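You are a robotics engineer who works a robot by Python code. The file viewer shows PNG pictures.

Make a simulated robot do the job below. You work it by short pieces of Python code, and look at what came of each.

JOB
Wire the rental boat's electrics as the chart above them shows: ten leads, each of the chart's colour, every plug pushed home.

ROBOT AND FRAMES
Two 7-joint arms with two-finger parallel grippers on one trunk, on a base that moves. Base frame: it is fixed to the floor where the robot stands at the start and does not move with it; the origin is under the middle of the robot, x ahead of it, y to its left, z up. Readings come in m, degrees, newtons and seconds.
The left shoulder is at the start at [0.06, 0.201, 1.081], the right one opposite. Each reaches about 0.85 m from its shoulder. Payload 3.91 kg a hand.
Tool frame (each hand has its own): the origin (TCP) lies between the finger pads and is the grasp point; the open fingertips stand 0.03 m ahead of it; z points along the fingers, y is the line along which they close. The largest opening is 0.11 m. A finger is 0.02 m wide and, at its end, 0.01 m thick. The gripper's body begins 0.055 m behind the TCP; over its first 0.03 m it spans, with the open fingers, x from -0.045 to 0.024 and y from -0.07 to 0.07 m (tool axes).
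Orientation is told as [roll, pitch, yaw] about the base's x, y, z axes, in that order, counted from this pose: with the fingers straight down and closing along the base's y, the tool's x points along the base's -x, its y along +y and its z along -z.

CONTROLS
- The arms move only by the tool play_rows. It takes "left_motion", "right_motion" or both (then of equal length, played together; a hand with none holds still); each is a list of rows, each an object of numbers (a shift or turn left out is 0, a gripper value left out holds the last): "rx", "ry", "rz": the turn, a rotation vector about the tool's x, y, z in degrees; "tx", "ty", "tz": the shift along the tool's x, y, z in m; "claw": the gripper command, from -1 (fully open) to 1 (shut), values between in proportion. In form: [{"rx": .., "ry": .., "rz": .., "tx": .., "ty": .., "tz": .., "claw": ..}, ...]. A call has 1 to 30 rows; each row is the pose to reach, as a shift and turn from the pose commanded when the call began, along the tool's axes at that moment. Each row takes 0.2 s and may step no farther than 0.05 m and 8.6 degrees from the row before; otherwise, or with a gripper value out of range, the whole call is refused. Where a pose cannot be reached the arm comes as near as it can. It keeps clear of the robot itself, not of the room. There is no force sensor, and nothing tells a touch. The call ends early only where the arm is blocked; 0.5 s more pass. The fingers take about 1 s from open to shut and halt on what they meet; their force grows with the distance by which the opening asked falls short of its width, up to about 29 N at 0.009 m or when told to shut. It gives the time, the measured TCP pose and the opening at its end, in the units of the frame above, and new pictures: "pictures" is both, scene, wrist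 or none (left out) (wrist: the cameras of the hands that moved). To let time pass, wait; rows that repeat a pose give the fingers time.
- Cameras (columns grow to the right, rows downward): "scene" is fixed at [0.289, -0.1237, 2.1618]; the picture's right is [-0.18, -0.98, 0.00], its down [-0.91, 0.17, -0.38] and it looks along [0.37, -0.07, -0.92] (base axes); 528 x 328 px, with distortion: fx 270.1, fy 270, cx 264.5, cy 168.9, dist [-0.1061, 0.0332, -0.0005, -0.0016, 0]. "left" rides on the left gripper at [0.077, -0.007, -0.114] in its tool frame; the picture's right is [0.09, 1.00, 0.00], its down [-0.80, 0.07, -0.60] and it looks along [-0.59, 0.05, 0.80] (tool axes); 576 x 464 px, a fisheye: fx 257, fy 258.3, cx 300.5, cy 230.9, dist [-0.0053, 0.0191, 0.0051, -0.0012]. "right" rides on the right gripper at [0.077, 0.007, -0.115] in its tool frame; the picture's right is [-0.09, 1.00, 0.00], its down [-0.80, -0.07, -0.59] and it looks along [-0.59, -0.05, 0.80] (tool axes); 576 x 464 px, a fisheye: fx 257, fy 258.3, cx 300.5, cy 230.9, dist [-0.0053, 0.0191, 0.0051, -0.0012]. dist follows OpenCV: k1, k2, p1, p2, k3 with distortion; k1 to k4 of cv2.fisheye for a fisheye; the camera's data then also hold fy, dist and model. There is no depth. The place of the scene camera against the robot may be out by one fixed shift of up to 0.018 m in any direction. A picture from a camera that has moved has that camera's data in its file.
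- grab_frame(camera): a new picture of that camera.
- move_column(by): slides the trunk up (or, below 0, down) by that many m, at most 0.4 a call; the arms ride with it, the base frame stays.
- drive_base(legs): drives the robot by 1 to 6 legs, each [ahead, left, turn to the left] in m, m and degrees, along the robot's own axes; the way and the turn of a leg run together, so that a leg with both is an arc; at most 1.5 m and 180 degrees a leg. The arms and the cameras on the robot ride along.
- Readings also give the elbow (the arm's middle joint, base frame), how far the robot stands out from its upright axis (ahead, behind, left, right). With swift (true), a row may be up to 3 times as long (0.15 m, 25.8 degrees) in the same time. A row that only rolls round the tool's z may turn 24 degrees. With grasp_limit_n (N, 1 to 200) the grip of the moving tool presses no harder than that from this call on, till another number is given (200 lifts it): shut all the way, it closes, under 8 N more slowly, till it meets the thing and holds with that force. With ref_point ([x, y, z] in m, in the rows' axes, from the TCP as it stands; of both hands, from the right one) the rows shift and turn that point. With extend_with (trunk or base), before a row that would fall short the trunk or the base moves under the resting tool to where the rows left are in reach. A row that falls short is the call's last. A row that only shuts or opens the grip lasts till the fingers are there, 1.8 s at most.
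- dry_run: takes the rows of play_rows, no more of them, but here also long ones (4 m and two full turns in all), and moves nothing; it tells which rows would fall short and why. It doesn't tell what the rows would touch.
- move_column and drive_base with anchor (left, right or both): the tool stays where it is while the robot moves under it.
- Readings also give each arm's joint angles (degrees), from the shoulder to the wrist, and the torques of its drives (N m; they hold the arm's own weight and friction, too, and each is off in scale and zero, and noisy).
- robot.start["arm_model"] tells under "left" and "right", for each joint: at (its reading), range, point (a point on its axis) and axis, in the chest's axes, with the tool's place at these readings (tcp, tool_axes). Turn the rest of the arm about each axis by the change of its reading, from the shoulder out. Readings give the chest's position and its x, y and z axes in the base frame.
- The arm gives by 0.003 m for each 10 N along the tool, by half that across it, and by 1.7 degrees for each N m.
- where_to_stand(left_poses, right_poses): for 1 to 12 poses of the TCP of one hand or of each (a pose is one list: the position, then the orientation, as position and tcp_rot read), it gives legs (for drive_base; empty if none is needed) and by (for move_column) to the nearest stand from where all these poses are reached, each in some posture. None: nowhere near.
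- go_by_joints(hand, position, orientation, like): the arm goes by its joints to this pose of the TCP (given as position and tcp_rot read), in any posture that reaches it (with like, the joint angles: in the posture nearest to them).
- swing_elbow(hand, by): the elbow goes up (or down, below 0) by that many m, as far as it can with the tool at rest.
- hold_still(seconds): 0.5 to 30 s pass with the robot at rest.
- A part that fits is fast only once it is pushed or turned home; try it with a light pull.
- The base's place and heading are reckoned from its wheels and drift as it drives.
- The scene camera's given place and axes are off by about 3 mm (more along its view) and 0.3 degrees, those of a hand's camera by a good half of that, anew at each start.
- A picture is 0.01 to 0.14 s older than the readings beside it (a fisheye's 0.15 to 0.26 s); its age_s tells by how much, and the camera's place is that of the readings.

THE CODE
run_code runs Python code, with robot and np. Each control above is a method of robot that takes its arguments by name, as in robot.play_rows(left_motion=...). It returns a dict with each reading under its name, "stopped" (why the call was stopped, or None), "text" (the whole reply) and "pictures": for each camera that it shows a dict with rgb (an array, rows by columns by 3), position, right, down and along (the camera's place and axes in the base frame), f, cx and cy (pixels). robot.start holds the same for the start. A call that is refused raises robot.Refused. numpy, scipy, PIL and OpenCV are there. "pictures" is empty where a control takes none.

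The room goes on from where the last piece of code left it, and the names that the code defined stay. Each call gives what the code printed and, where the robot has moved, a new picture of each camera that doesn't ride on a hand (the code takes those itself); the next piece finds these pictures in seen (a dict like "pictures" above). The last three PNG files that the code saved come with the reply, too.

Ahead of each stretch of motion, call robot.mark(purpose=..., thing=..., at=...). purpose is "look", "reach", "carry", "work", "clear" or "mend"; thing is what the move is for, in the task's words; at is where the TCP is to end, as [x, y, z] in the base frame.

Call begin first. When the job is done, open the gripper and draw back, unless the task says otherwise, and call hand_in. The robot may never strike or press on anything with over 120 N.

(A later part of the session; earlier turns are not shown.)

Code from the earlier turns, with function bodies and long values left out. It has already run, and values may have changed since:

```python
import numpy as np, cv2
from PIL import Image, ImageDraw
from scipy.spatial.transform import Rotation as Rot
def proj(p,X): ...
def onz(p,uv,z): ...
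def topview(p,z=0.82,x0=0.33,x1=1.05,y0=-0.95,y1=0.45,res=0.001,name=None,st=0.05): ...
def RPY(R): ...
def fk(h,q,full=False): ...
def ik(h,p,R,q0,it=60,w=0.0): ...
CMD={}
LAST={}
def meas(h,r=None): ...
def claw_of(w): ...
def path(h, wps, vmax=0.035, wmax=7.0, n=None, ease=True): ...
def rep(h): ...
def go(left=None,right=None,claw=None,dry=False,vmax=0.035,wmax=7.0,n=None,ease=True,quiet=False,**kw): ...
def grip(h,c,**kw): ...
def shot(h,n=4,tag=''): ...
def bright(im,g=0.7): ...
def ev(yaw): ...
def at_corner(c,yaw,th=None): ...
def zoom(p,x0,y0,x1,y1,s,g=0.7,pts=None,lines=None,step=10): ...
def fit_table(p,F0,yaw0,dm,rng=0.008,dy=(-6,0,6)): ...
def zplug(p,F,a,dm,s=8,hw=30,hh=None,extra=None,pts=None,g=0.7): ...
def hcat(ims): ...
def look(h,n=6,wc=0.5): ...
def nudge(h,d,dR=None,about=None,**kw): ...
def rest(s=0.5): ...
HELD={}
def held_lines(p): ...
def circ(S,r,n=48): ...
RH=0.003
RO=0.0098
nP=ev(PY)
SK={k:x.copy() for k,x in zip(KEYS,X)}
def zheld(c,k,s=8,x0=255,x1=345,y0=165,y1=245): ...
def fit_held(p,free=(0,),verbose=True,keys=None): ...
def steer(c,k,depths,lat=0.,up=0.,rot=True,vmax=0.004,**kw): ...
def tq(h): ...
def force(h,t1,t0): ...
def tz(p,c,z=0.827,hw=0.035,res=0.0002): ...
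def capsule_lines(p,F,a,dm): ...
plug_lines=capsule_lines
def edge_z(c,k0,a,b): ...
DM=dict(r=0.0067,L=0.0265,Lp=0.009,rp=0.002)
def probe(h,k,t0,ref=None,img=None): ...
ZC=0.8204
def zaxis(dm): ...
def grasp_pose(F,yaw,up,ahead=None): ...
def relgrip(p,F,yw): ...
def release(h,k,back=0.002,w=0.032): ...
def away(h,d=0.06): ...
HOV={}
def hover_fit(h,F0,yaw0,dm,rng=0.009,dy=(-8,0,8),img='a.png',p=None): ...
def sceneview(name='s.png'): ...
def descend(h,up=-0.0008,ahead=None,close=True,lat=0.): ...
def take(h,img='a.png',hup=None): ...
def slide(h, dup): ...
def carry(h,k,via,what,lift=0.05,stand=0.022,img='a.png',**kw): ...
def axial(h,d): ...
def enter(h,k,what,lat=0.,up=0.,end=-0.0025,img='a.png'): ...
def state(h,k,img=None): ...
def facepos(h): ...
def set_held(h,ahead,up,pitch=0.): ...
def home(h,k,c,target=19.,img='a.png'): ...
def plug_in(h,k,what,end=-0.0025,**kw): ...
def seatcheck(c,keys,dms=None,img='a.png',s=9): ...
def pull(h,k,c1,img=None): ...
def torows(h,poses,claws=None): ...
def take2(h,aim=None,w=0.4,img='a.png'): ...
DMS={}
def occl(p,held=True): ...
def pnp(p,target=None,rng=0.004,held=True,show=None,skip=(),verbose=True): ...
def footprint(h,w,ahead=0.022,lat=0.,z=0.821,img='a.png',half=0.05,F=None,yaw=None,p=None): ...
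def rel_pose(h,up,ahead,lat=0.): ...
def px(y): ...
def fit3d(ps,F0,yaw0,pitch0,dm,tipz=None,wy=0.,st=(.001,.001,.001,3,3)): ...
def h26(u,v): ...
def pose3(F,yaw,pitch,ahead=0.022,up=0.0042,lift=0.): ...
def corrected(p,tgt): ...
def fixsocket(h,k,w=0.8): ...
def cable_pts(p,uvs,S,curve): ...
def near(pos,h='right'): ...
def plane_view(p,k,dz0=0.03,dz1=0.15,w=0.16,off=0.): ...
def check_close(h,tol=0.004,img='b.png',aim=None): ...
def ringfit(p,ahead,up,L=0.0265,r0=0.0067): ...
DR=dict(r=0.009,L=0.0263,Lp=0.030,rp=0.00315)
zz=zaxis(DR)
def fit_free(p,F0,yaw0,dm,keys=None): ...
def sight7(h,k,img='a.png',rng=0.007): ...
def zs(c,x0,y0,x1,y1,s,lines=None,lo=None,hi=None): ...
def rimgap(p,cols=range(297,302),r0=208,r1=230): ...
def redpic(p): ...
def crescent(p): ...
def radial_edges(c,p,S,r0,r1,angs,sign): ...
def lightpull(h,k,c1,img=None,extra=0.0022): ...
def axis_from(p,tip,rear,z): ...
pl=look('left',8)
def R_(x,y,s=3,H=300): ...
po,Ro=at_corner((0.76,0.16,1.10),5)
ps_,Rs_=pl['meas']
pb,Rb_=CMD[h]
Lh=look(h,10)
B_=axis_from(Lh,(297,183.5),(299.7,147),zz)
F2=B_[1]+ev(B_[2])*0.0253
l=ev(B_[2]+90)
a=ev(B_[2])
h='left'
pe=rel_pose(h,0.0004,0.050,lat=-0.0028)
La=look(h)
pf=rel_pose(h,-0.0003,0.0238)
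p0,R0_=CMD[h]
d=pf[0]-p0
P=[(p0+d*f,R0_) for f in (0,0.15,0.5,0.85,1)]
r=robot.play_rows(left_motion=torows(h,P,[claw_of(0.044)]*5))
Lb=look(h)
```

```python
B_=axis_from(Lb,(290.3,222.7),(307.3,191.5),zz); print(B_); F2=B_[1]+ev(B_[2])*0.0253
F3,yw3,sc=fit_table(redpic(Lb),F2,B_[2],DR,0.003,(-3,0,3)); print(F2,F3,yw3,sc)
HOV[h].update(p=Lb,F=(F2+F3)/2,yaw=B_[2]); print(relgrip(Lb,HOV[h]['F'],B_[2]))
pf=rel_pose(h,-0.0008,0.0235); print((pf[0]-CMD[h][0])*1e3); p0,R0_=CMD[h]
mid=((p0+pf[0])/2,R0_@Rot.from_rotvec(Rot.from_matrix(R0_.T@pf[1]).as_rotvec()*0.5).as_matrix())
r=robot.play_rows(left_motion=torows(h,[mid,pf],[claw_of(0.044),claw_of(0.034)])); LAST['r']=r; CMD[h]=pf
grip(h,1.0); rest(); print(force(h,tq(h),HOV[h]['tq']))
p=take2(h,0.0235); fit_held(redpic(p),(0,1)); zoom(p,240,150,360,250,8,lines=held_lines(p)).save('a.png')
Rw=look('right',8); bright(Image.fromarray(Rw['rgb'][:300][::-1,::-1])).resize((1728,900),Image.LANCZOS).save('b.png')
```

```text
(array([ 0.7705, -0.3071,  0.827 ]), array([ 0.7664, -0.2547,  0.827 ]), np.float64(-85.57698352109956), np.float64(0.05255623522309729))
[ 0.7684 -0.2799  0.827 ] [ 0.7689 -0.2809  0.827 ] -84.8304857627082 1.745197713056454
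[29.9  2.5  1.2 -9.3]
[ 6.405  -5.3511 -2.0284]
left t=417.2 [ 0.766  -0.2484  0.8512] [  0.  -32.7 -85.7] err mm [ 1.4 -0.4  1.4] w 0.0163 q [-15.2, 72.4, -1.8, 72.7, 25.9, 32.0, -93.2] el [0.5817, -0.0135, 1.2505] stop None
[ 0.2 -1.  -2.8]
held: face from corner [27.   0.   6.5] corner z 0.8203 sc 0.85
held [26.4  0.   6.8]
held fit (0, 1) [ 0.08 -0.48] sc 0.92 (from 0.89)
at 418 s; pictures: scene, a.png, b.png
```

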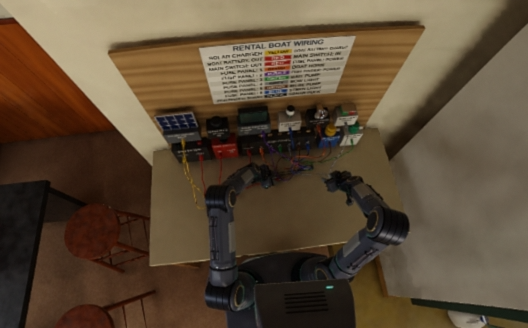

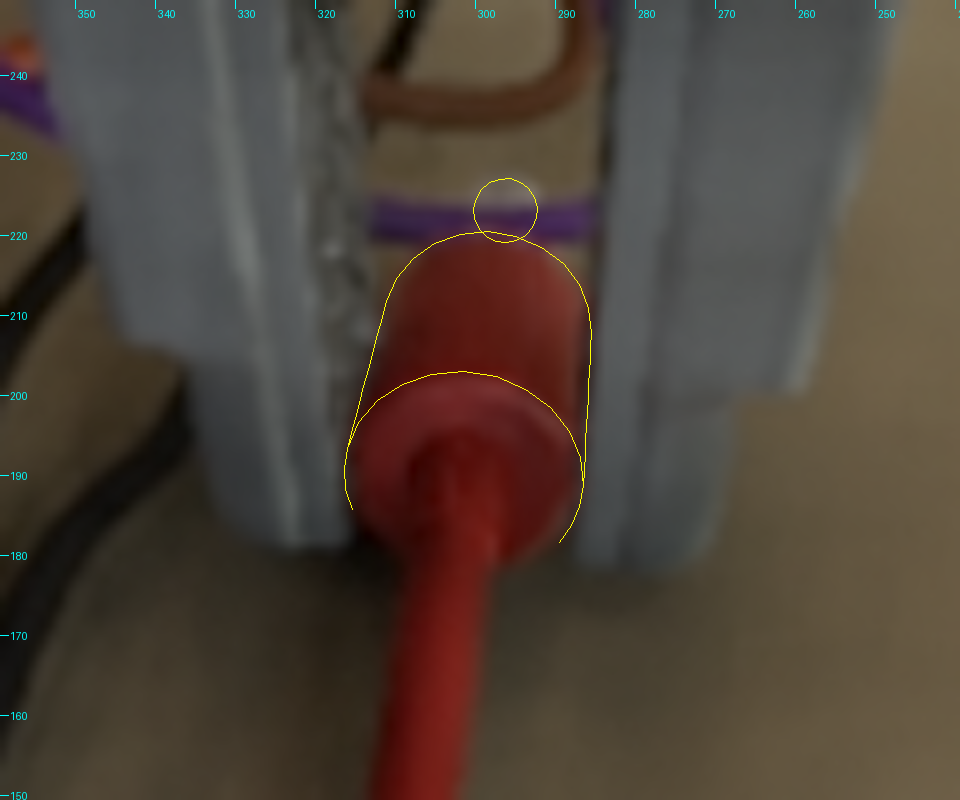

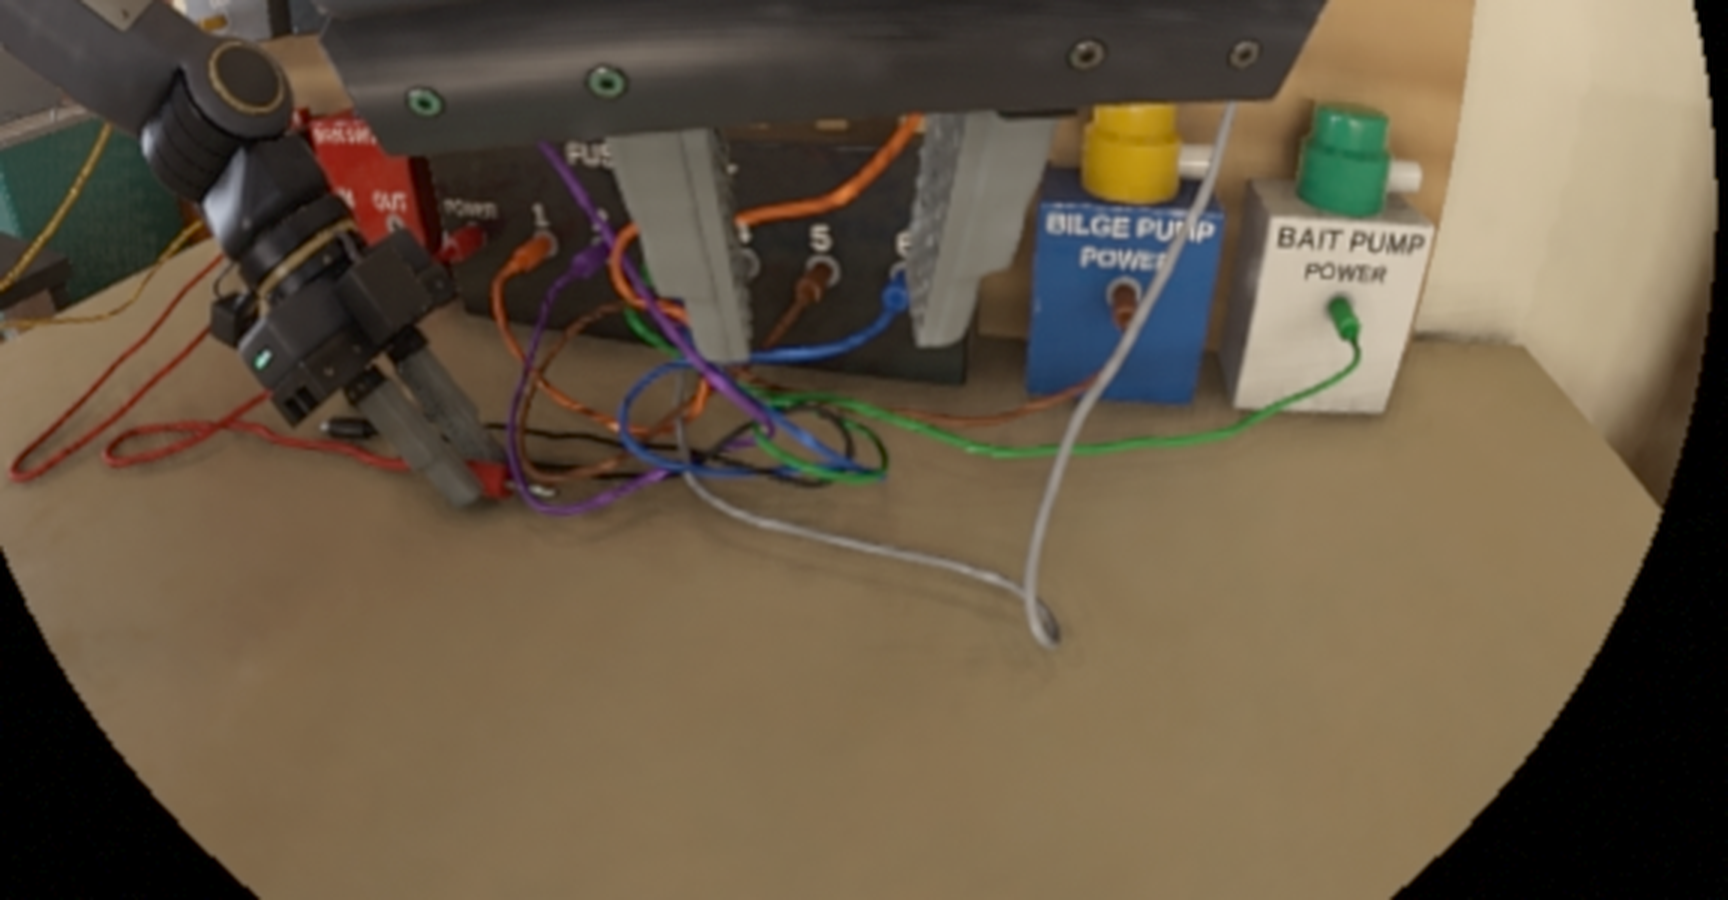

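```python
h='left'; k='swO'
print(facepos(h))
c=carry(h,k,[(0.763,-0.235,0.842,-85),(0.745,-0.16,0.90,-68),(0.78,-0.065,0.92,-28),(0.85,-0.057,0.89,-4)],'red lead to MAIN SWITCH OUT',lift=0,stand=0.048,vmax=0.03)
if c is not None:
    p=look(h,8); c2=dict(c,f32=p['f32'])
    hcat([zs(c2,282,205,314,250,14),zs(c2,282,205,314,250,14,lines=held_lines(c)+[proj(c,circ(SK[k],r)) for r in (RO,RH)])]).save('c.png')
```

```text
[ 0.7671 -0.2823  0.826 ]
18 rows: every row is in reach
left t=421.9 [ 0.8603 -0.0559  0.9111] [ -0.1 -33.1  -2.9] err mm [ 2.7 -0.6 -0.5] w 0.0163 q [-34.5, 68.2, -45.0, 84.0, 63.9, 15.0, -44.2] el [0.5266, -0.0939, 1.2989] stop None
pnp d [-2.7 -1.5 -0.5] [-0.04  0.01 -0.16] sd [0.3 0.3 0.3] swO(0.0,-0.1) fiR(-0.0,-0.0) f4(0.0,0.2) batL(0.0,0.1) f3(0.3,-0.1) f2(-0.0,0.1) f1(-0.2,-0.0)
face-socket (in,left,up) mm [-48.51   0.83  -0.86] yaw,pitch [0.   0.17]
held fit (0, 1) [-0.76  0.64] sc 0.80 (from 0.65)
held fit (0, 1, 3) [-0.31  0.64  0.58] sc 0.80 (from 0.65)
at 423 s; pictures: scene, a.png, c.png
```

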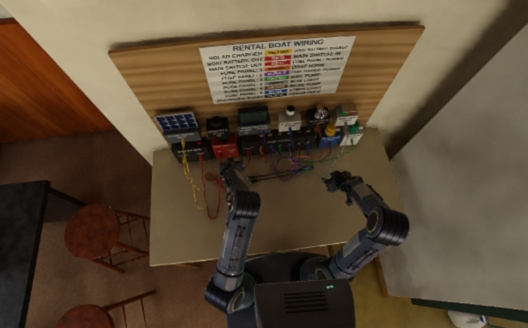

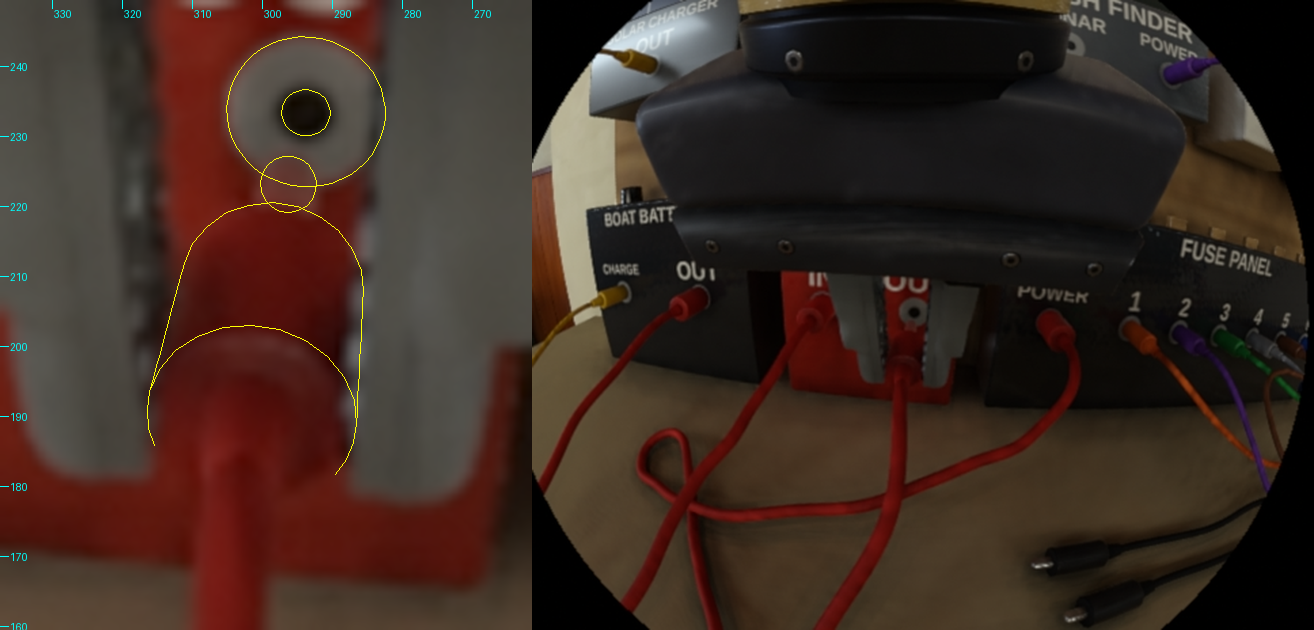

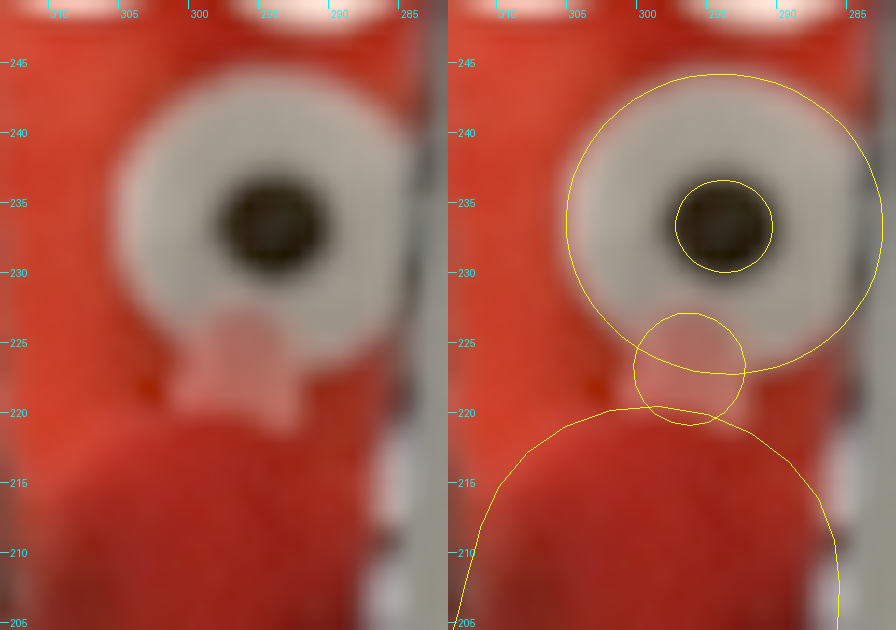

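```python
HELD[h]['F'][1]=0.0002
seatcheck(c,['fP','solar'],{'fP':DR},'b.png',s=9)
c=enter(h,k,'red lead to MAIN SWITCH OUT',end=-0.024)
if c['force'][0]<6 and c['o'][0]>-0.0265:
    steer(c,k,list(np.linspace(c['o'][0],0.0025,10)[1:]),rot=False); rest(); c=state(h,k); p=look(h,8)
    print('defl',((CMD[h][0]-meas(h)[0])*1e3).round(1),crescent(p))
    zs(dict(c,f32=p['f32']),275,165,325,240,10,lo=0,hi=150,lines=held_lines(c)+[proj(c,circ(SK[k],RO))]).save('a.png')
```

```text
fP face at 1.2 mm, sc 1.20
solar face at 0.4 mm, sc 2.00
left t=423.7 [ 0.8831 -0.0577  0.9111] [  0.1 -33.   -3. ] err mm [ 1.  -0.  -1.5] w 0.0163 q [-34.5, 72.2, -49.2, 77.5, 61.6, 20.0, -38.1] el [0.5343, -0.1051, 1.2819] stop None
face-socket [-25.09   0.13   0.62] ang [0.16 0.03] force [-1.1 -0.7  2.3] n 6 slip [-0.09  0.21]
left t=426.4 [ 0.9054 -0.0596  0.9122] [ -0.2 -32.3  -2.8] err mm [-4.2 -0.3  0.2] w 0.0163 q [-33.1, 76.2, -52.9, 69.6, 58.8, 25.7, -31.6] el [0.5446, -0.1104, 1.2565] stop None
face-socket [-1.21 -0.09 -0.31] ang [ 0.11 -0.61] force [ 8.7 -0.8  3.4] n 6 slip [ 0.02 -0.2 ]
defl [ 4.1  0.3 -0.1] [-7. -7. -7. -7. -8. -8. -8. -8. -8. -8. -8. -8. -7. -7. -4.  2. 10. 11.  2. -4. -6. -6.  5. 25. 40. 43. 34.]
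at 427 s; pictures: scene, b.png, a.png
```

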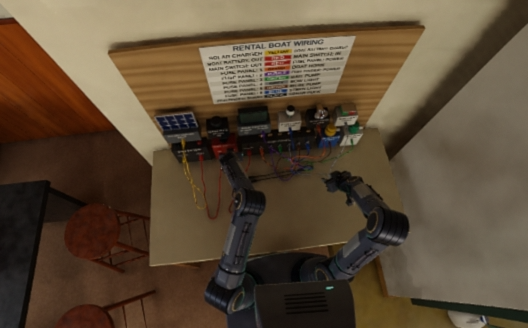

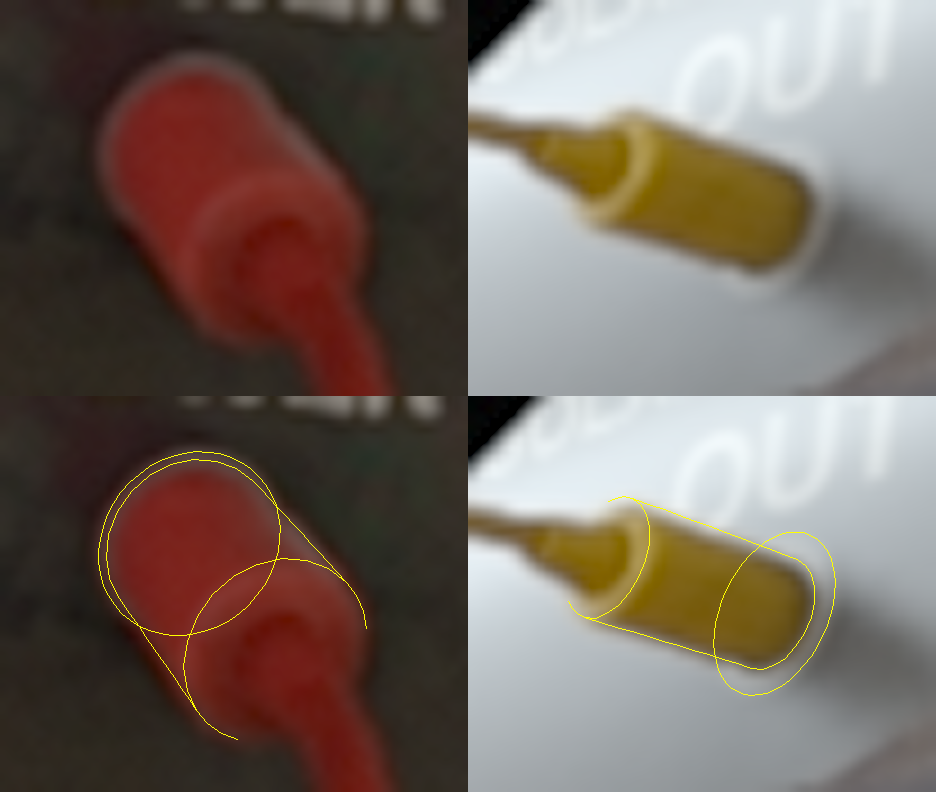

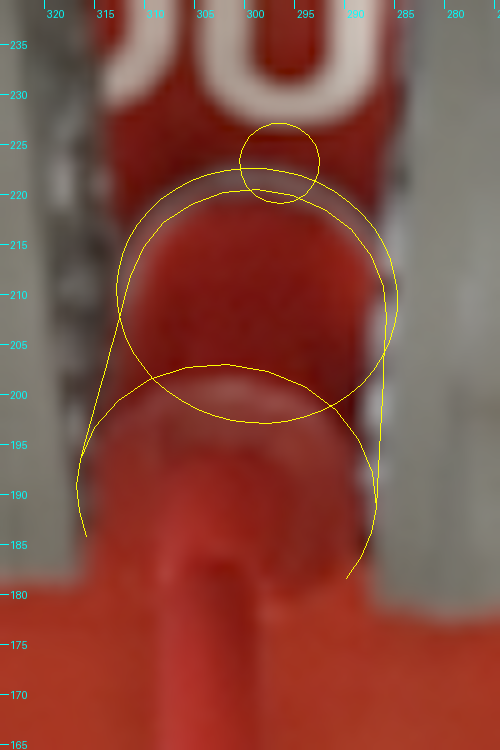

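```python
nudge(h,0.004*nP,ease=False,n=2,quiet=True); rest(); c1=state(h,k); p1=look(h,8); print('defl',((CMD[h][0]-meas(h)[0])*1e3).round(1),crescent(p1))
ims=[zs(dict(c1,f32=p1['f32']),275,165,325,240,9,lo=0,hi=150)]
if c1['force'][0]>13.5:
    c3=lightpull(h,k,c1,extra=0.003); p3=look(h,8); print(crescent(p3)); ims.append(zs(dict(c3,f32=p3['f32']),275,165,325,240,9,lo=0,hi=150))
hcat(ims).save('a.png')
ps=shot('scene',8); bright(topview(ps,z=0.825,x0=0.6,x1=0.98,y0=-0.56,y1=0.14,res=0.0005),0.75).save('s.png')
Rw=look('right',12); zoom(Rw,255,110,495,230,7,g=0.65,step=20).save('b.png')
```

```text
face-socket [ 0.07  0.   -0.07] ang [ 0.02 -1.07] force [ 6.2 -0.2  9.9] n 3 slip [-0.1 -0.9]
defl [ 5.8 -0.4 -0.2] [-8. -7. -8. -8. -8. -8. -8. -8. -9. -9. -8. -7. -7. -7. -3.  4.  7.  1. -5. -6. -5.  5. 24. 39. 43. 35. 24.]
at 428 s; pictures: scene, a.png, s.png, b.png
```

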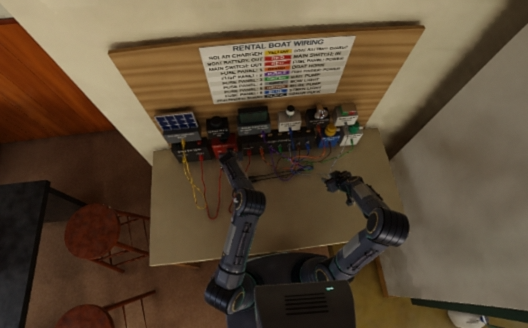

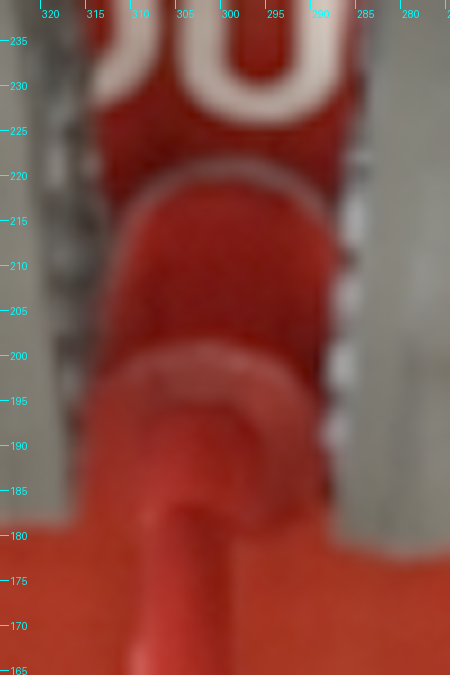

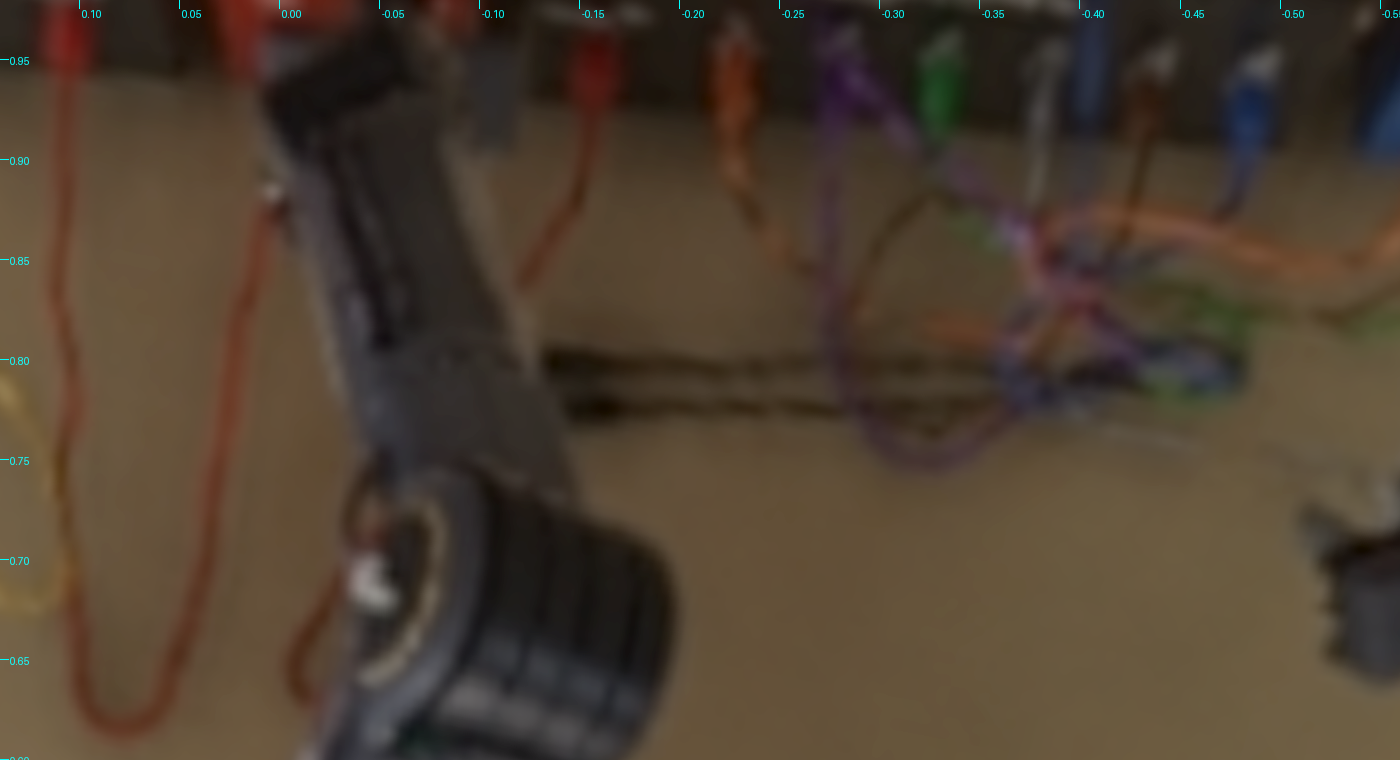

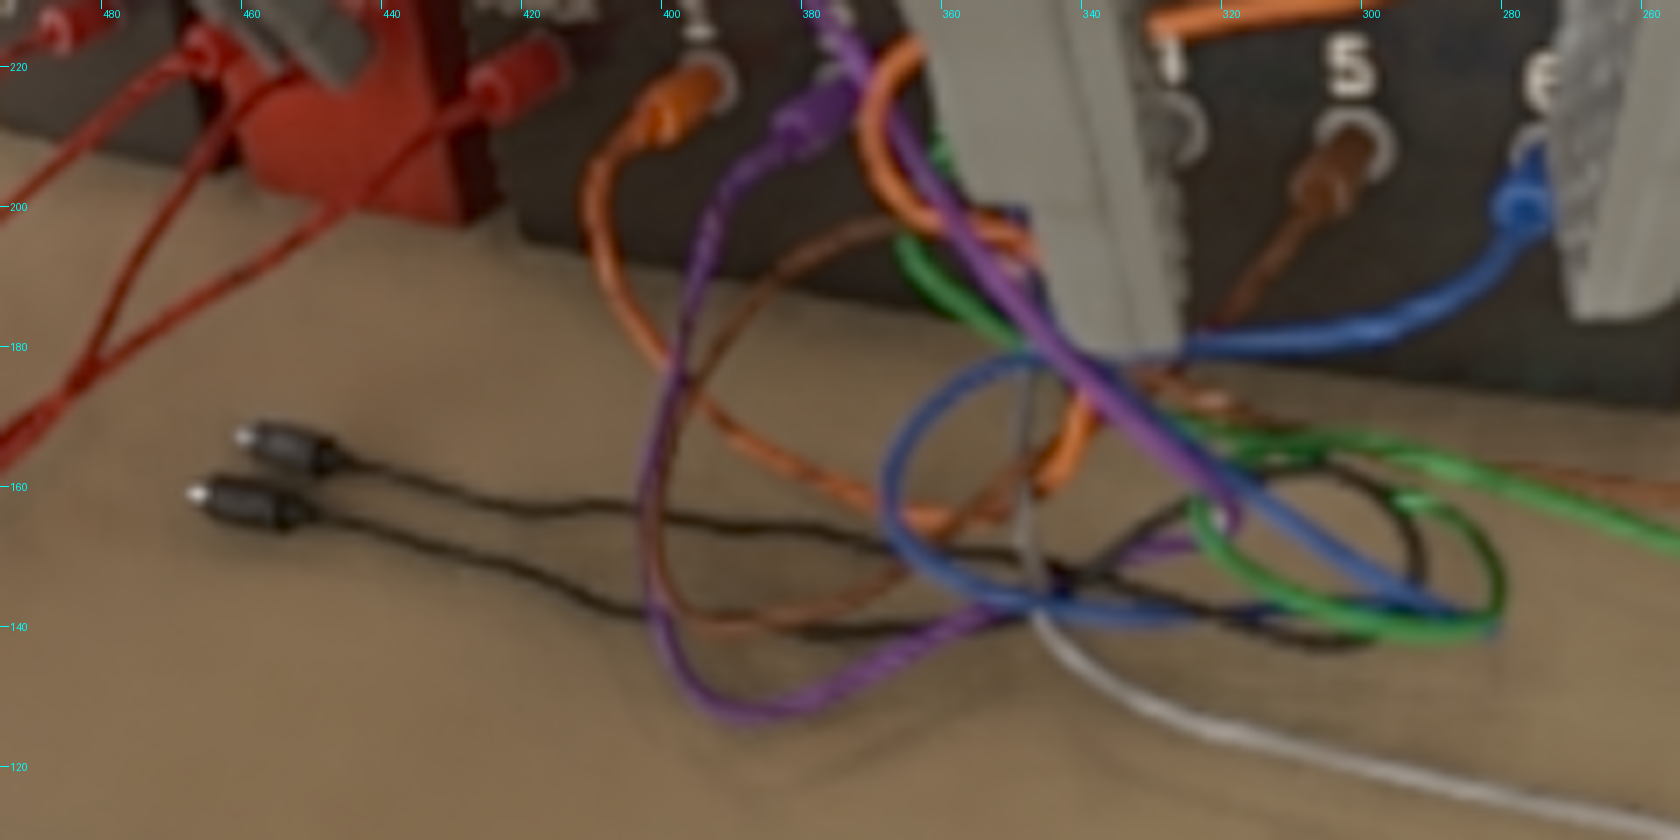

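```python
nudge(h,0.0015*nP,ease=False,n=1,quiet=True); rest(); c2=state(h,k); p2=look(h,8); print('defl',((CMD[h][0]-meas(h)[0])*1e3).round(1),crescent(p2))
c3=lightpull(h,k,c2,extra=0.0035); p3=look(h,8); print(crescent(p3))
hcat([zs(dict(c1,f32=q['f32']),275,165,325,240,9,lo=0,hi=150) for q in (p1,p2,p3)]).save('a.png')
```

```text
face-socket [-0.07  0.08  0.11] ang [ 0.1  -1.49] force [16.7 -0.5  5.3] n 4 slip [-0.01 -1.72]
defl [ 7.6 -1.9  0.2] [-7. -7. -8. -8. -8. -8. -8. -8. -8. -8. -7. -7. -6. -5. -1.  5.  6. -1. -6. -6. -3. 12. 33. 43. 41. 31. 19.]
face-socket [0.05 0.1  0.44] ang [-0.01  0.26] force [-5.5 -0.5  4.2] n 5 slip [-0.19 -0.68]
moved under the pull 0.12 mm
[-7. -7. -7. -7. -8. -8. -8. -8. -8. -8. -8. -7. -6. -5.  1.  5.  4. -3. -6. -7. -2. 15. 37. 47. 42. 30. 18.]
at 430 s; pictures: scene, a.png
```

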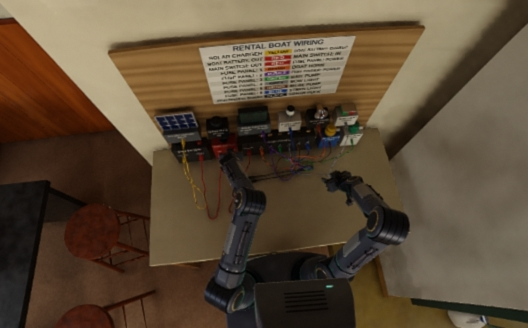

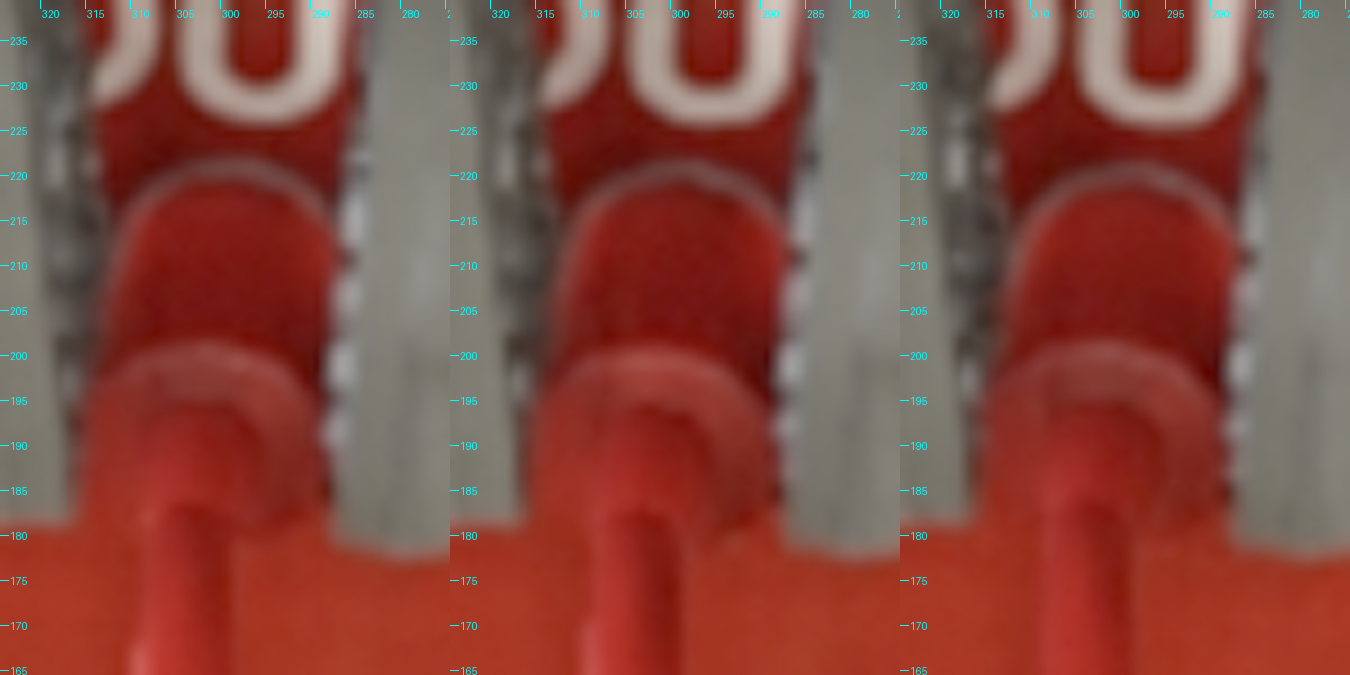

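```python
h='left'
zs_=zaxis(DM)
def U_(x,y): return np.array([495-x/7-0.5,230-y/7-0.5])
print(onz(Rw,U_(208,497),zs_),onz(Rw,U_(285,510),zs_),onz(Rw,U_(255,440),zs_),onz(Rw,U_(322,453),zs_))
F0=np.array([0.783,-0.138,zs_]); yw=90
hov=at_corner(np.array([F0[0],F0[1],ZC+0.05])-0.04*ev(yw),yw)
wps=[away(h,0.07),at_corner((0.78,-0.12,0.96),35),hov]
d=go(left=wps,dry=True)
g=grasp_pose(F0,yw,0)
wps2=wps+[g,at_corner((0.775,-0.05,0.87),90),at_corner((0.75,0.1,0.92),90),at_corner((0.66,0.3,0.97),100),at_corner((0.58,0.45,1.02),100)]
d=go(left=wps2,dry=True)
q=np.array(LAST['r']['left_joint angles'])
for (p_,R_2) in path(h,wps2)[::2]:
    q,err,mg=ik(h,p_,R_2,q); x,Rx,P,A=fk(h,q,True); print(p_.round(3),RPY(R_2)[2].round(0),q.round(0),'err %.4f mg %.0f'%(err,mg),'elbow',P[3].round(2),'wrist',P[5].round(2))
```

```text
[ 0.7785 -0.1287  0.8247] [ 0.7826 -0.1567  0.8247] [ 0.8055 -0.1213  0.8247] [ 0.8077 -0.1476  0.8247]
17 rows: every row is in reach
39 rows: every row is in reach
[ 0.897 -0.059  0.923] -3.0 [ 18.  48. -46.   2.  84.  94. 172.] err 1.0934 mg 0 elbow [0.3  0.35 0.18] wrist [0.52 0.5  0.34]
[ 0.863 -0.061  0.968] -1.0 [ 20.  46. -51.   2.  82.  94. 172.] err 1.1318 mg 0 elbow [0.29 0.36 0.19] wrist [0.5  0.51 0.36]
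[ 0.83  -0.083  0.979] 12.0 [ 18.  40. -54.   2.  82.  96. 172.] err 1.1468 mg 0 elbow [0.26 0.35 0.22] wrist [0.46 0.5  0.41]
[ 0.797 -0.107  0.986] 25.0 [ 21.  42. -75.   2.  64.  84. 172.] err 1.2822 mg 0 elbow [0.27 0.36 0.2 ] wrist [0.47 0.52 0.39]
[ 0.775 -0.129  0.984] 39.0 [ -0. 107. -15.   2.  98. 115. 172.] err 1.3473 mg 0 elbow [ 0.38  0.17 -0.1 ] wrist [ 0.68  0.13 -0.19]
[ 0.777 -0.144  0.962] 52.0 [-24. 112.  -9.   2.  92. 115. 172.] err 1.2789 mg 0 elbow [ 0.34  0.04 -0.08] wrist [ 0.61 -0.11 -0.16]
[ 0.779 -0.159  0.94 ] 66.0 [-30. 111.  -5.   2.  87. 115. 172.] err 1.2325 mg 0 elbow [ 0.33  0.01 -0.07] wrist [ 0.58 -0.16 -0.13]
[ 0.781 -0.174  0.918] 80.0 [-34. 111.  -1.   2.  84. 115. 172.] err 1.1909 mg 0 elbow [ 0.32 -0.01 -0.05] wrist [ 0.56 -0.2  -0.11]
[ 0.783 -0.18   0.885] 90.0 [-37. 110.   1.   2.  81. 115. 172.] err 1.1515 mg 0 elbow [ 0.31 -0.02 -0.05] wrist [ 0.55 -0.22 -0.1 ]
[ 0.781 -0.141  0.863] 90.0 [-36. 109.   1.   2.  76. 115. 172.] err 1.1315 mg 0 elbow [ 0.32 -0.01 -0.04] wrist [ 0.55 -0.21 -0.08]
[ 0.777 -0.08   0.891] 90.0 [-37. 106.   3.   2.  75. 115. 172.] err 1.1407 mg 0 elbow [ 0.32 -0.02 -0.03] wrist [ 0.55 -0.22 -0.06]
[ 0.768 -0.017  0.914] 90.0 [-39. 104.   7.   2.  75. 115. 172.] err 1.1470 mg 0 elbow [ 0.31 -0.02 -0.01] wrist [ 0.54 -0.23 -0.02]
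[0.758 0.047 0.936] 90.0 [-42. 101.  11.   2.  75. 115. 172.] err 1.1528 mg 0 elbow [ 0.31 -0.03  0.01] wrist [ 0.53 -0.24  0.02]
[0.742 0.11  0.955] 91.0 [-45.  97.  16.   2.  76. 115. 172.] err 1.1550 mg 0 elbow [ 0.29 -0.04  0.04] wrist [ 0.51 -0.26  0.07]
[0.715 0.17  0.97 ] 94.0 [-49.  93.  21.   2.  78. 115. 172.] err 1.1470 mg 0 elbow [ 0.28 -0.04  0.07] wrist [ 0.48 -0.28  0.13]
[0.689 0.231 0.985] 97.0 [-55.  87.  27.   2.  80. 115. 172.] err 1.1416 mg 0 elbow [ 0.25 -0.05  0.11] wrist [ 0.43 -0.29  0.2 ]
[0.661 0.291 1.001] 100.0 [-61.  80.  34.   2.  83. 115. 172.] err 1.1392 mg 0 elbow [ 0.22 -0.05  0.15] wrist [ 0.36 -0.29  0.29]
[0.631 0.349 1.02 ] 100.0 [-71.  71.  41.   2.  86. 115. 172.] err 1.1405 mg 0 elbow [ 0.16 -0.04  0.2 ] wrist [ 0.26 -0.27  0.39]
[0.601 0.406 1.039] 100.0 [-83.  59.  48.   2.  88. 114. 172.] err 1.1457 mg 0 elbow [ 0.09 -0.01  0.26] wrist [ 0.12 -0.21  0.5 ]
[0.581 0.442 1.051] 100.0 [-94.  50.  49.   2.  87. 112. 172.] err 1.1531 mg 0 elbow [0.04 0.03 0.29] wrist [ 0.02 -0.12  0.56]
at 430 s; pictures: scene
```

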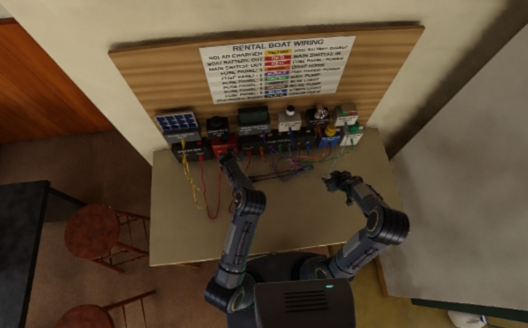

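```python
ch=np.array(LAST['r']['chest position']); q=np.array(LAST['r']['left_joint angles'])
for (p_,R_2) in path(h,wps2)[::2]:
    q,err,mg=ik(h,p_-ch,R_2,q); x,Rx,P,A=fk(h,q,True); print(p_.round(3),RPY(R_2)[2].round(0),q.round(0),'err %.4f mg %.0f'%(err,mg),'elbow',(P[3]+ch).round(2),'wrist',(P[5]+ch).round(2))
x,Rx,P,A=fk('right',np.array(LAST['r']['right_joint angles']),True); print((P+ch).round(2))
```

```text
[ 0.897 -0.059  0.923] -3.0 [-32.  70. -45.  74.  46.  21. -26.] err 0.0000 mg 48 elbow [ 0.54 -0.09  1.29] wrist [ 0.79 -0.05  1.1 ]
[ 0.863 -0.061  0.968] -1.0 [-38.  62. -46.  83.  39.  20. -19.] err 0.0000 mg 56 elbow [ 0.51 -0.09  1.33] wrist [ 0.75 -0.06  1.14]
[ 0.83  -0.083  0.979] 12.0 [-50.  66. -54.  88.  31.  21.   8.] err 0.0000 mg 52 elbow [ 0.47 -0.14  1.33] wrist [ 0.72 -0.11  1.15]
[ 0.797 -0.107  0.986] 25.0 [-58.  68. -57.  89.  17.  27.  39.] err 0.0000 mg 50 elbow [ 0.44 -0.18  1.33] wrist [ 0.7  -0.16  1.16]
[ 0.775 -0.129  0.984] 39.0 [-61.  70. -54.  86.   2.  36.  67.] err 0.0000 mg 48 elbow [ 0.43 -0.19  1.33] wrist [ 0.69 -0.2   1.16]
[ 0.777 -0.144  0.962] 52.0 [-57.  74. -49.  77.  -3.  47.  86.] err 0.0000 mg 44 elbow [ 0.45 -0.19  1.3 ] wrist [ 0.71 -0.23  1.13]
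[ 0.779 -0.159  0.94 ] 66.0 [-53.  80. -47.  66.  -2.  59.  99.] err 0.0000 mg 38 elbow [ 0.47 -0.2   1.27] wrist [ 0.73 -0.26  1.11]
[ 0.781 -0.174  0.918] 80.0 [-49.  87. -47.  53.   0.  72. 110.] err 0.0000 mg 31 elbow [ 0.49 -0.2   1.23] wrist [ 0.76 -0.28  1.09]
[ 0.783 -0.18   0.885] 90.0 [-44.  93. -45.  42.   2.  79. 120.] err 0.0000 mg 25 elbow [ 0.52 -0.19  1.19] wrist [ 0.78 -0.29  1.06]
[ 0.781 -0.141  0.863] 90.0 [-43.  92. -46.  50.   3.  72. 118.] err 0.0000 mg 26 elbow [ 0.52 -0.19  1.19] wrist [ 0.78 -0.25  1.04]
[ 0.777 -0.08   0.891] 90.0 [-44.  85. -52.  63.   5.  64. 111.] err 0.0000 mg 33 elbow [ 0.51 -0.18  1.23] wrist [ 0.78 -0.19  1.06]
[ 0.768 -0.017  0.914] 90.0 [-44.  80. -56.  73.   6.  58. 103.] err 0.0000 mg 38 elbow [ 0.51 -0.17  1.26] wrist [ 0.77 -0.13  1.09]
[0.758 0.047 0.936] 90.0 [-43.  75. -60.  81.   6.  52.  96.] err 0.0000 mg 43 elbow [ 0.51 -0.15  1.28] wrist [ 0.76 -0.06  1.11]
[0.742 0.11  0.955] 91.0 [-40.  70. -63.  87.   5.  48.  90.] err 0.0000 mg 48 elbow [ 0.52 -0.12  1.3 ] wrist [ 0.74 -0.    1.13]
[0.715 0.17  0.97 ] 94.0 [-37.  65. -67.  92.   4.  44.  86.] err 0.0000 mg 53 elbow [ 0.52 -0.09  1.32] wrist [0.72 0.06 1.14]
[0.689 0.231 0.985] 97.0 [-32.  59. -69.  95.   2.  41.  82.] err 0.0000 mg 57 elbow [ 0.52 -0.06  1.34] wrist [0.7  0.12 1.16]
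[0.661 0.291 1.001] 100.0 [-26.  54. -70.  95.  -1.  40.  78.] err 0.0000 mg 57 elbow [ 0.52 -0.01  1.35] wrist [0.68 0.18 1.17]
[0.631 0.349 1.02 ] 100.0 [-20.  46. -70.  95.  -7.  38.  74.] err 0.0000 mg 57 elbow [0.5  0.03 1.37] wrist [0.65 0.24 1.19]
[0.601 0.406 1.039] 100.0 [-12.  39. -67.  93. -12.  37.  70.] err 0.0000 mg 59 elbow [0.48 0.08 1.38] wrist [0.62 0.3  1.21]
[0.581 0.442 1.051] 100.0 [ -5.  34. -64.  91. -16.  37.  67.] err 0.0000 mg 61 elbow [0.46 0.11 1.39] wrist [0.6  0.33 1.22]
[[ 0.27 -0.32  0.97]
 [ 0.27 -0.37  1.12]
 [ 0.3  -0.4   1.22]
 [ 0.36 -0.47  1.43]
 [ 0.42 -0.48  1.36]
 [ 0.55 -0.52  1.19]
 [ 0.59 -0.51  1.13]]
at 430 s; pictures: none, as the robot has not moved
```

```python
h='left'
F0=np.array([0.780,-0.131,zs_]); yw=94
hov=at_corner(np.array([F0[0],F0[1],ZC+0.05])-0.036*ev(yw),yw)
robot.mark(purpose='clear',thing='red lead at MAIN SWITCH OUT',at=away(h)[0].tolist())
release(h,'swO',back=0.003,w=0.034); DMS['swO']=DR
wps=[away(h,0.07),at_corner((0.775,-0.11,0.955),35),hov]
d=go(left=wps,dry=True)
if 'every row is in reach' in d['text']:
    robot.mark(purpose='reach',thing='black lead, plug for SONAR PUCK SIGNAL',at=hov[0].tolist())
    go(left=wps,claw={h:lambda n:[claw_of(0.034)]*4+[claw_of(0.022)]*(n-4)}); rest()
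    hover_fit(h,F0,yw,DM,rng=0.009)
    Rw=look('right',8); bright(Image.fromarray(Rw['rgb'][:330][::-1,::-1])).resize((1440,825),Image.LANCZOS).save('b.png')
```

```text
open 0.0346
18 rows: every row is in reach
left t=435.6 [ 0.7836 -0.1757  0.9022] [ -0.3 -33.2  94.3] err mm [ 0.5 -0.9  1.2] w 0.0222 q [-48.5, 105.6, -90.1, 40.4, 48.3, 90.3, 107.2] el [0.485, -0.2286, 1.1178] stop None
plug [ 0.7771 -0.1295  0.8247] 96.6 sc 0.96 ahead,left,up,dyaw [38.6  2.6 50.2  2.3]
at 436 s; pictures: scene, a.png, b.png
```

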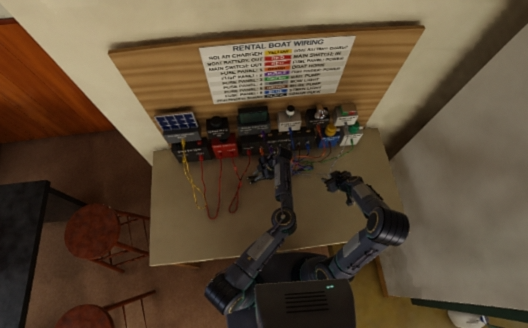

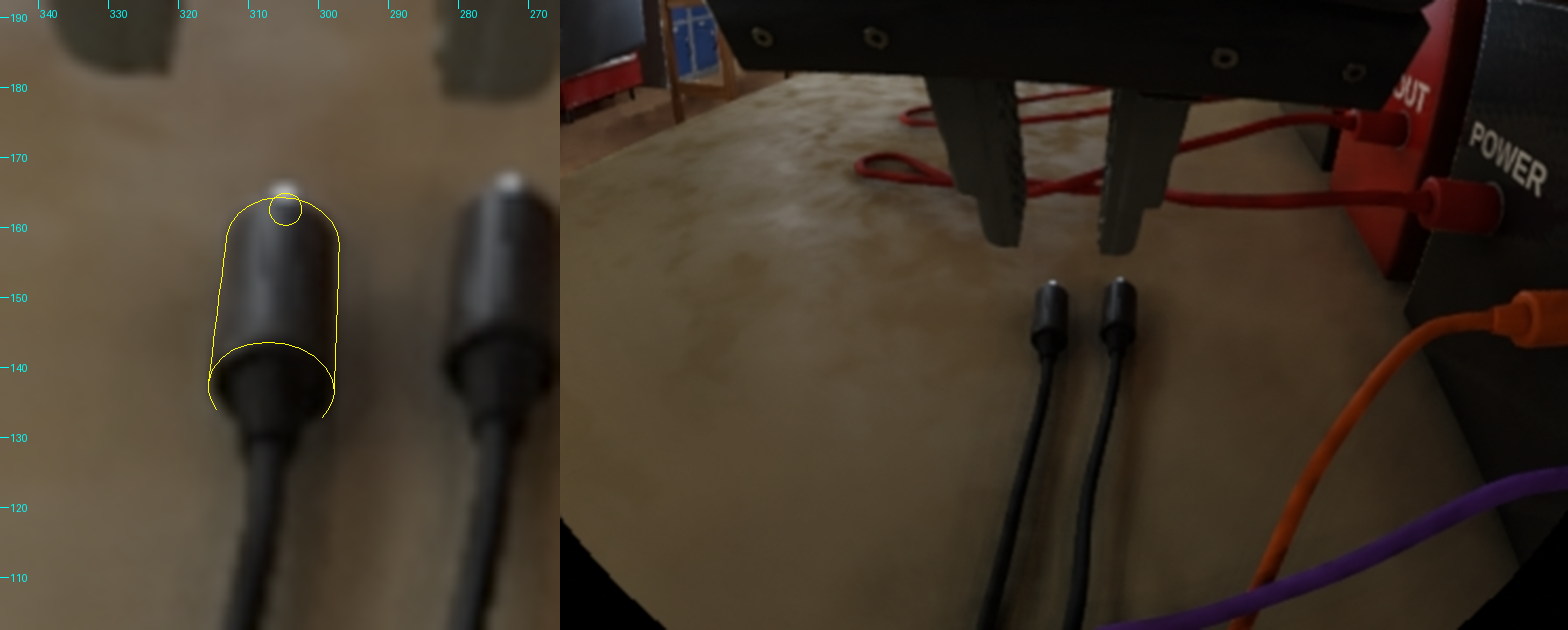

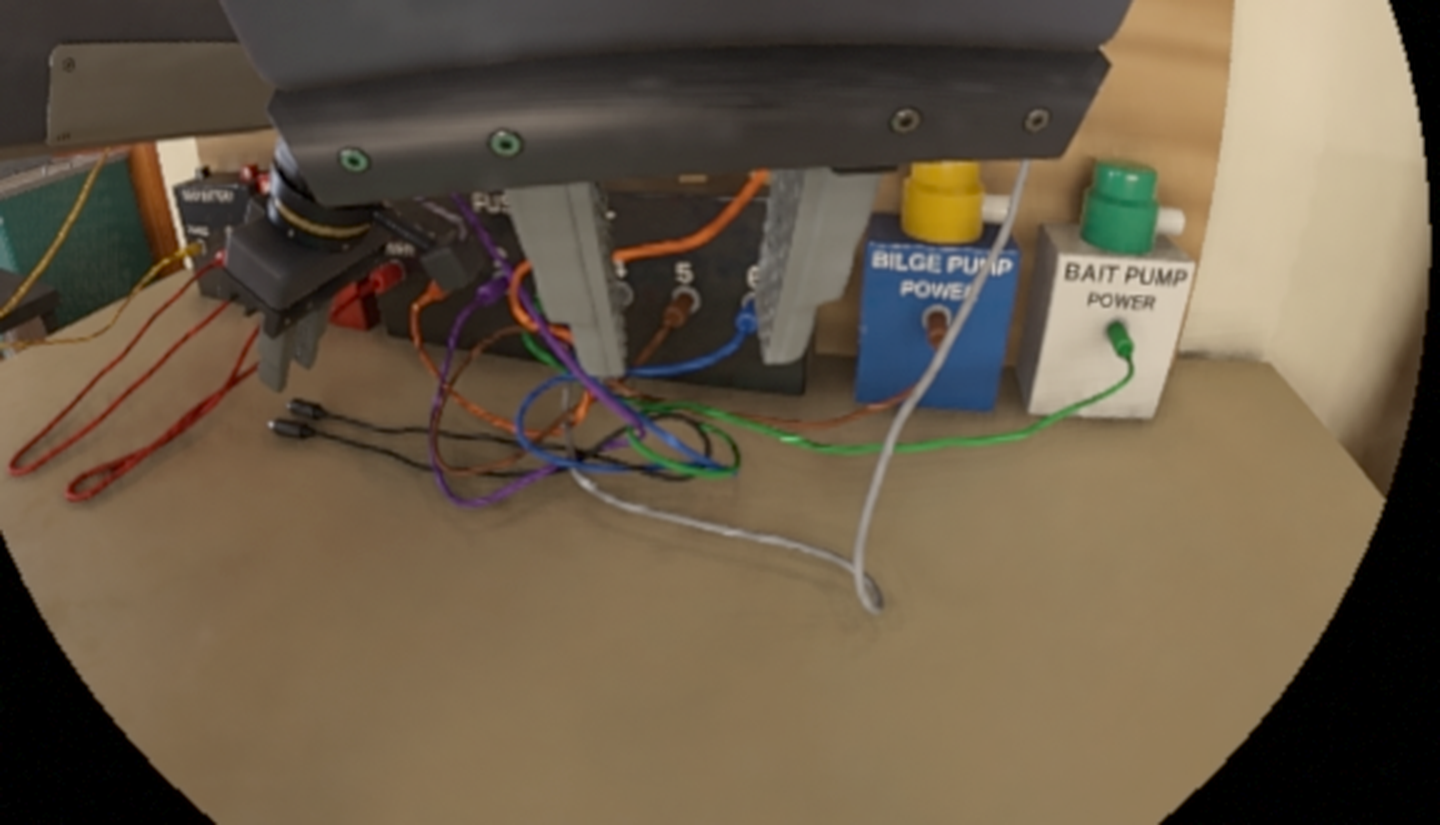

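```python
h='left'
pe=rel_pose(h,0.0008,0.046); pf=rel_pose(h,-0.0003,0.022)
p0,R0_=CMD[h]; d=pe[0]-p0; P=[]; print(d)
for fh,fv in ((.5,.2),(.9,.52),(1,.82),(1,.96),(1,1)):
    P.append((p0+np.array([d[0]*fh,d[1]*fh,d[2]*fv]),R0_@Rot.from_rotvec(Rot.from_matrix(R0_.T@pe[1]).as_rotvec()*fh).as_matrix()))
P+=[(pe[0]+(pf[0]-pe[0])*f,pe[1]) for f in (0,0.1,0.45,0.82,1)]
r=robot.play_rows(left_motion=torows(h,P,[claw_of(0.014)]*5+[claw_of(0.032)]*5)); LAST['r']=r; CMD[h]=P[-1]; rep(h); rest(); print(force(h,tq(h),HOV[h]['tq']))
Lb=look(h,8); F3,yw3,sc=fit_table(Lb,HOV[h]['F'],HOV[h]['yaw'],DM,0.006,(-5,0,5)); print(relgrip(Lb,HOV[h]['F'],HOV[h]['yaw']),relgrip(Lb,F3,yw3),sc)
zoom(Lb,235,135,365,240,8,g=0.55,lines=plug_lines(Lb,F3,ev(yw3),DM)).save('a.png')
```

```text
[-0.0005 -0.0073 -0.0494]
left t=438.8 [ 0.7816 -0.1595  0.8505] [  0.1 -32.7  96.3] err mm [ 1.7 -1.2 -0. ] w 0.0323 q [-45.8, 110.0, -89.9, 40.4, 51.1, 86.9, 109.4] el [0.4911, -0.2216, 1.0908] stop None
[-0.5  1.2 -1.6]
[22.5  1.1 -0.7  0.3] [26.9  0.6 -0.7 -0.8] 0.9861573601826258
at 439 s; pictures: scene, a.png
```

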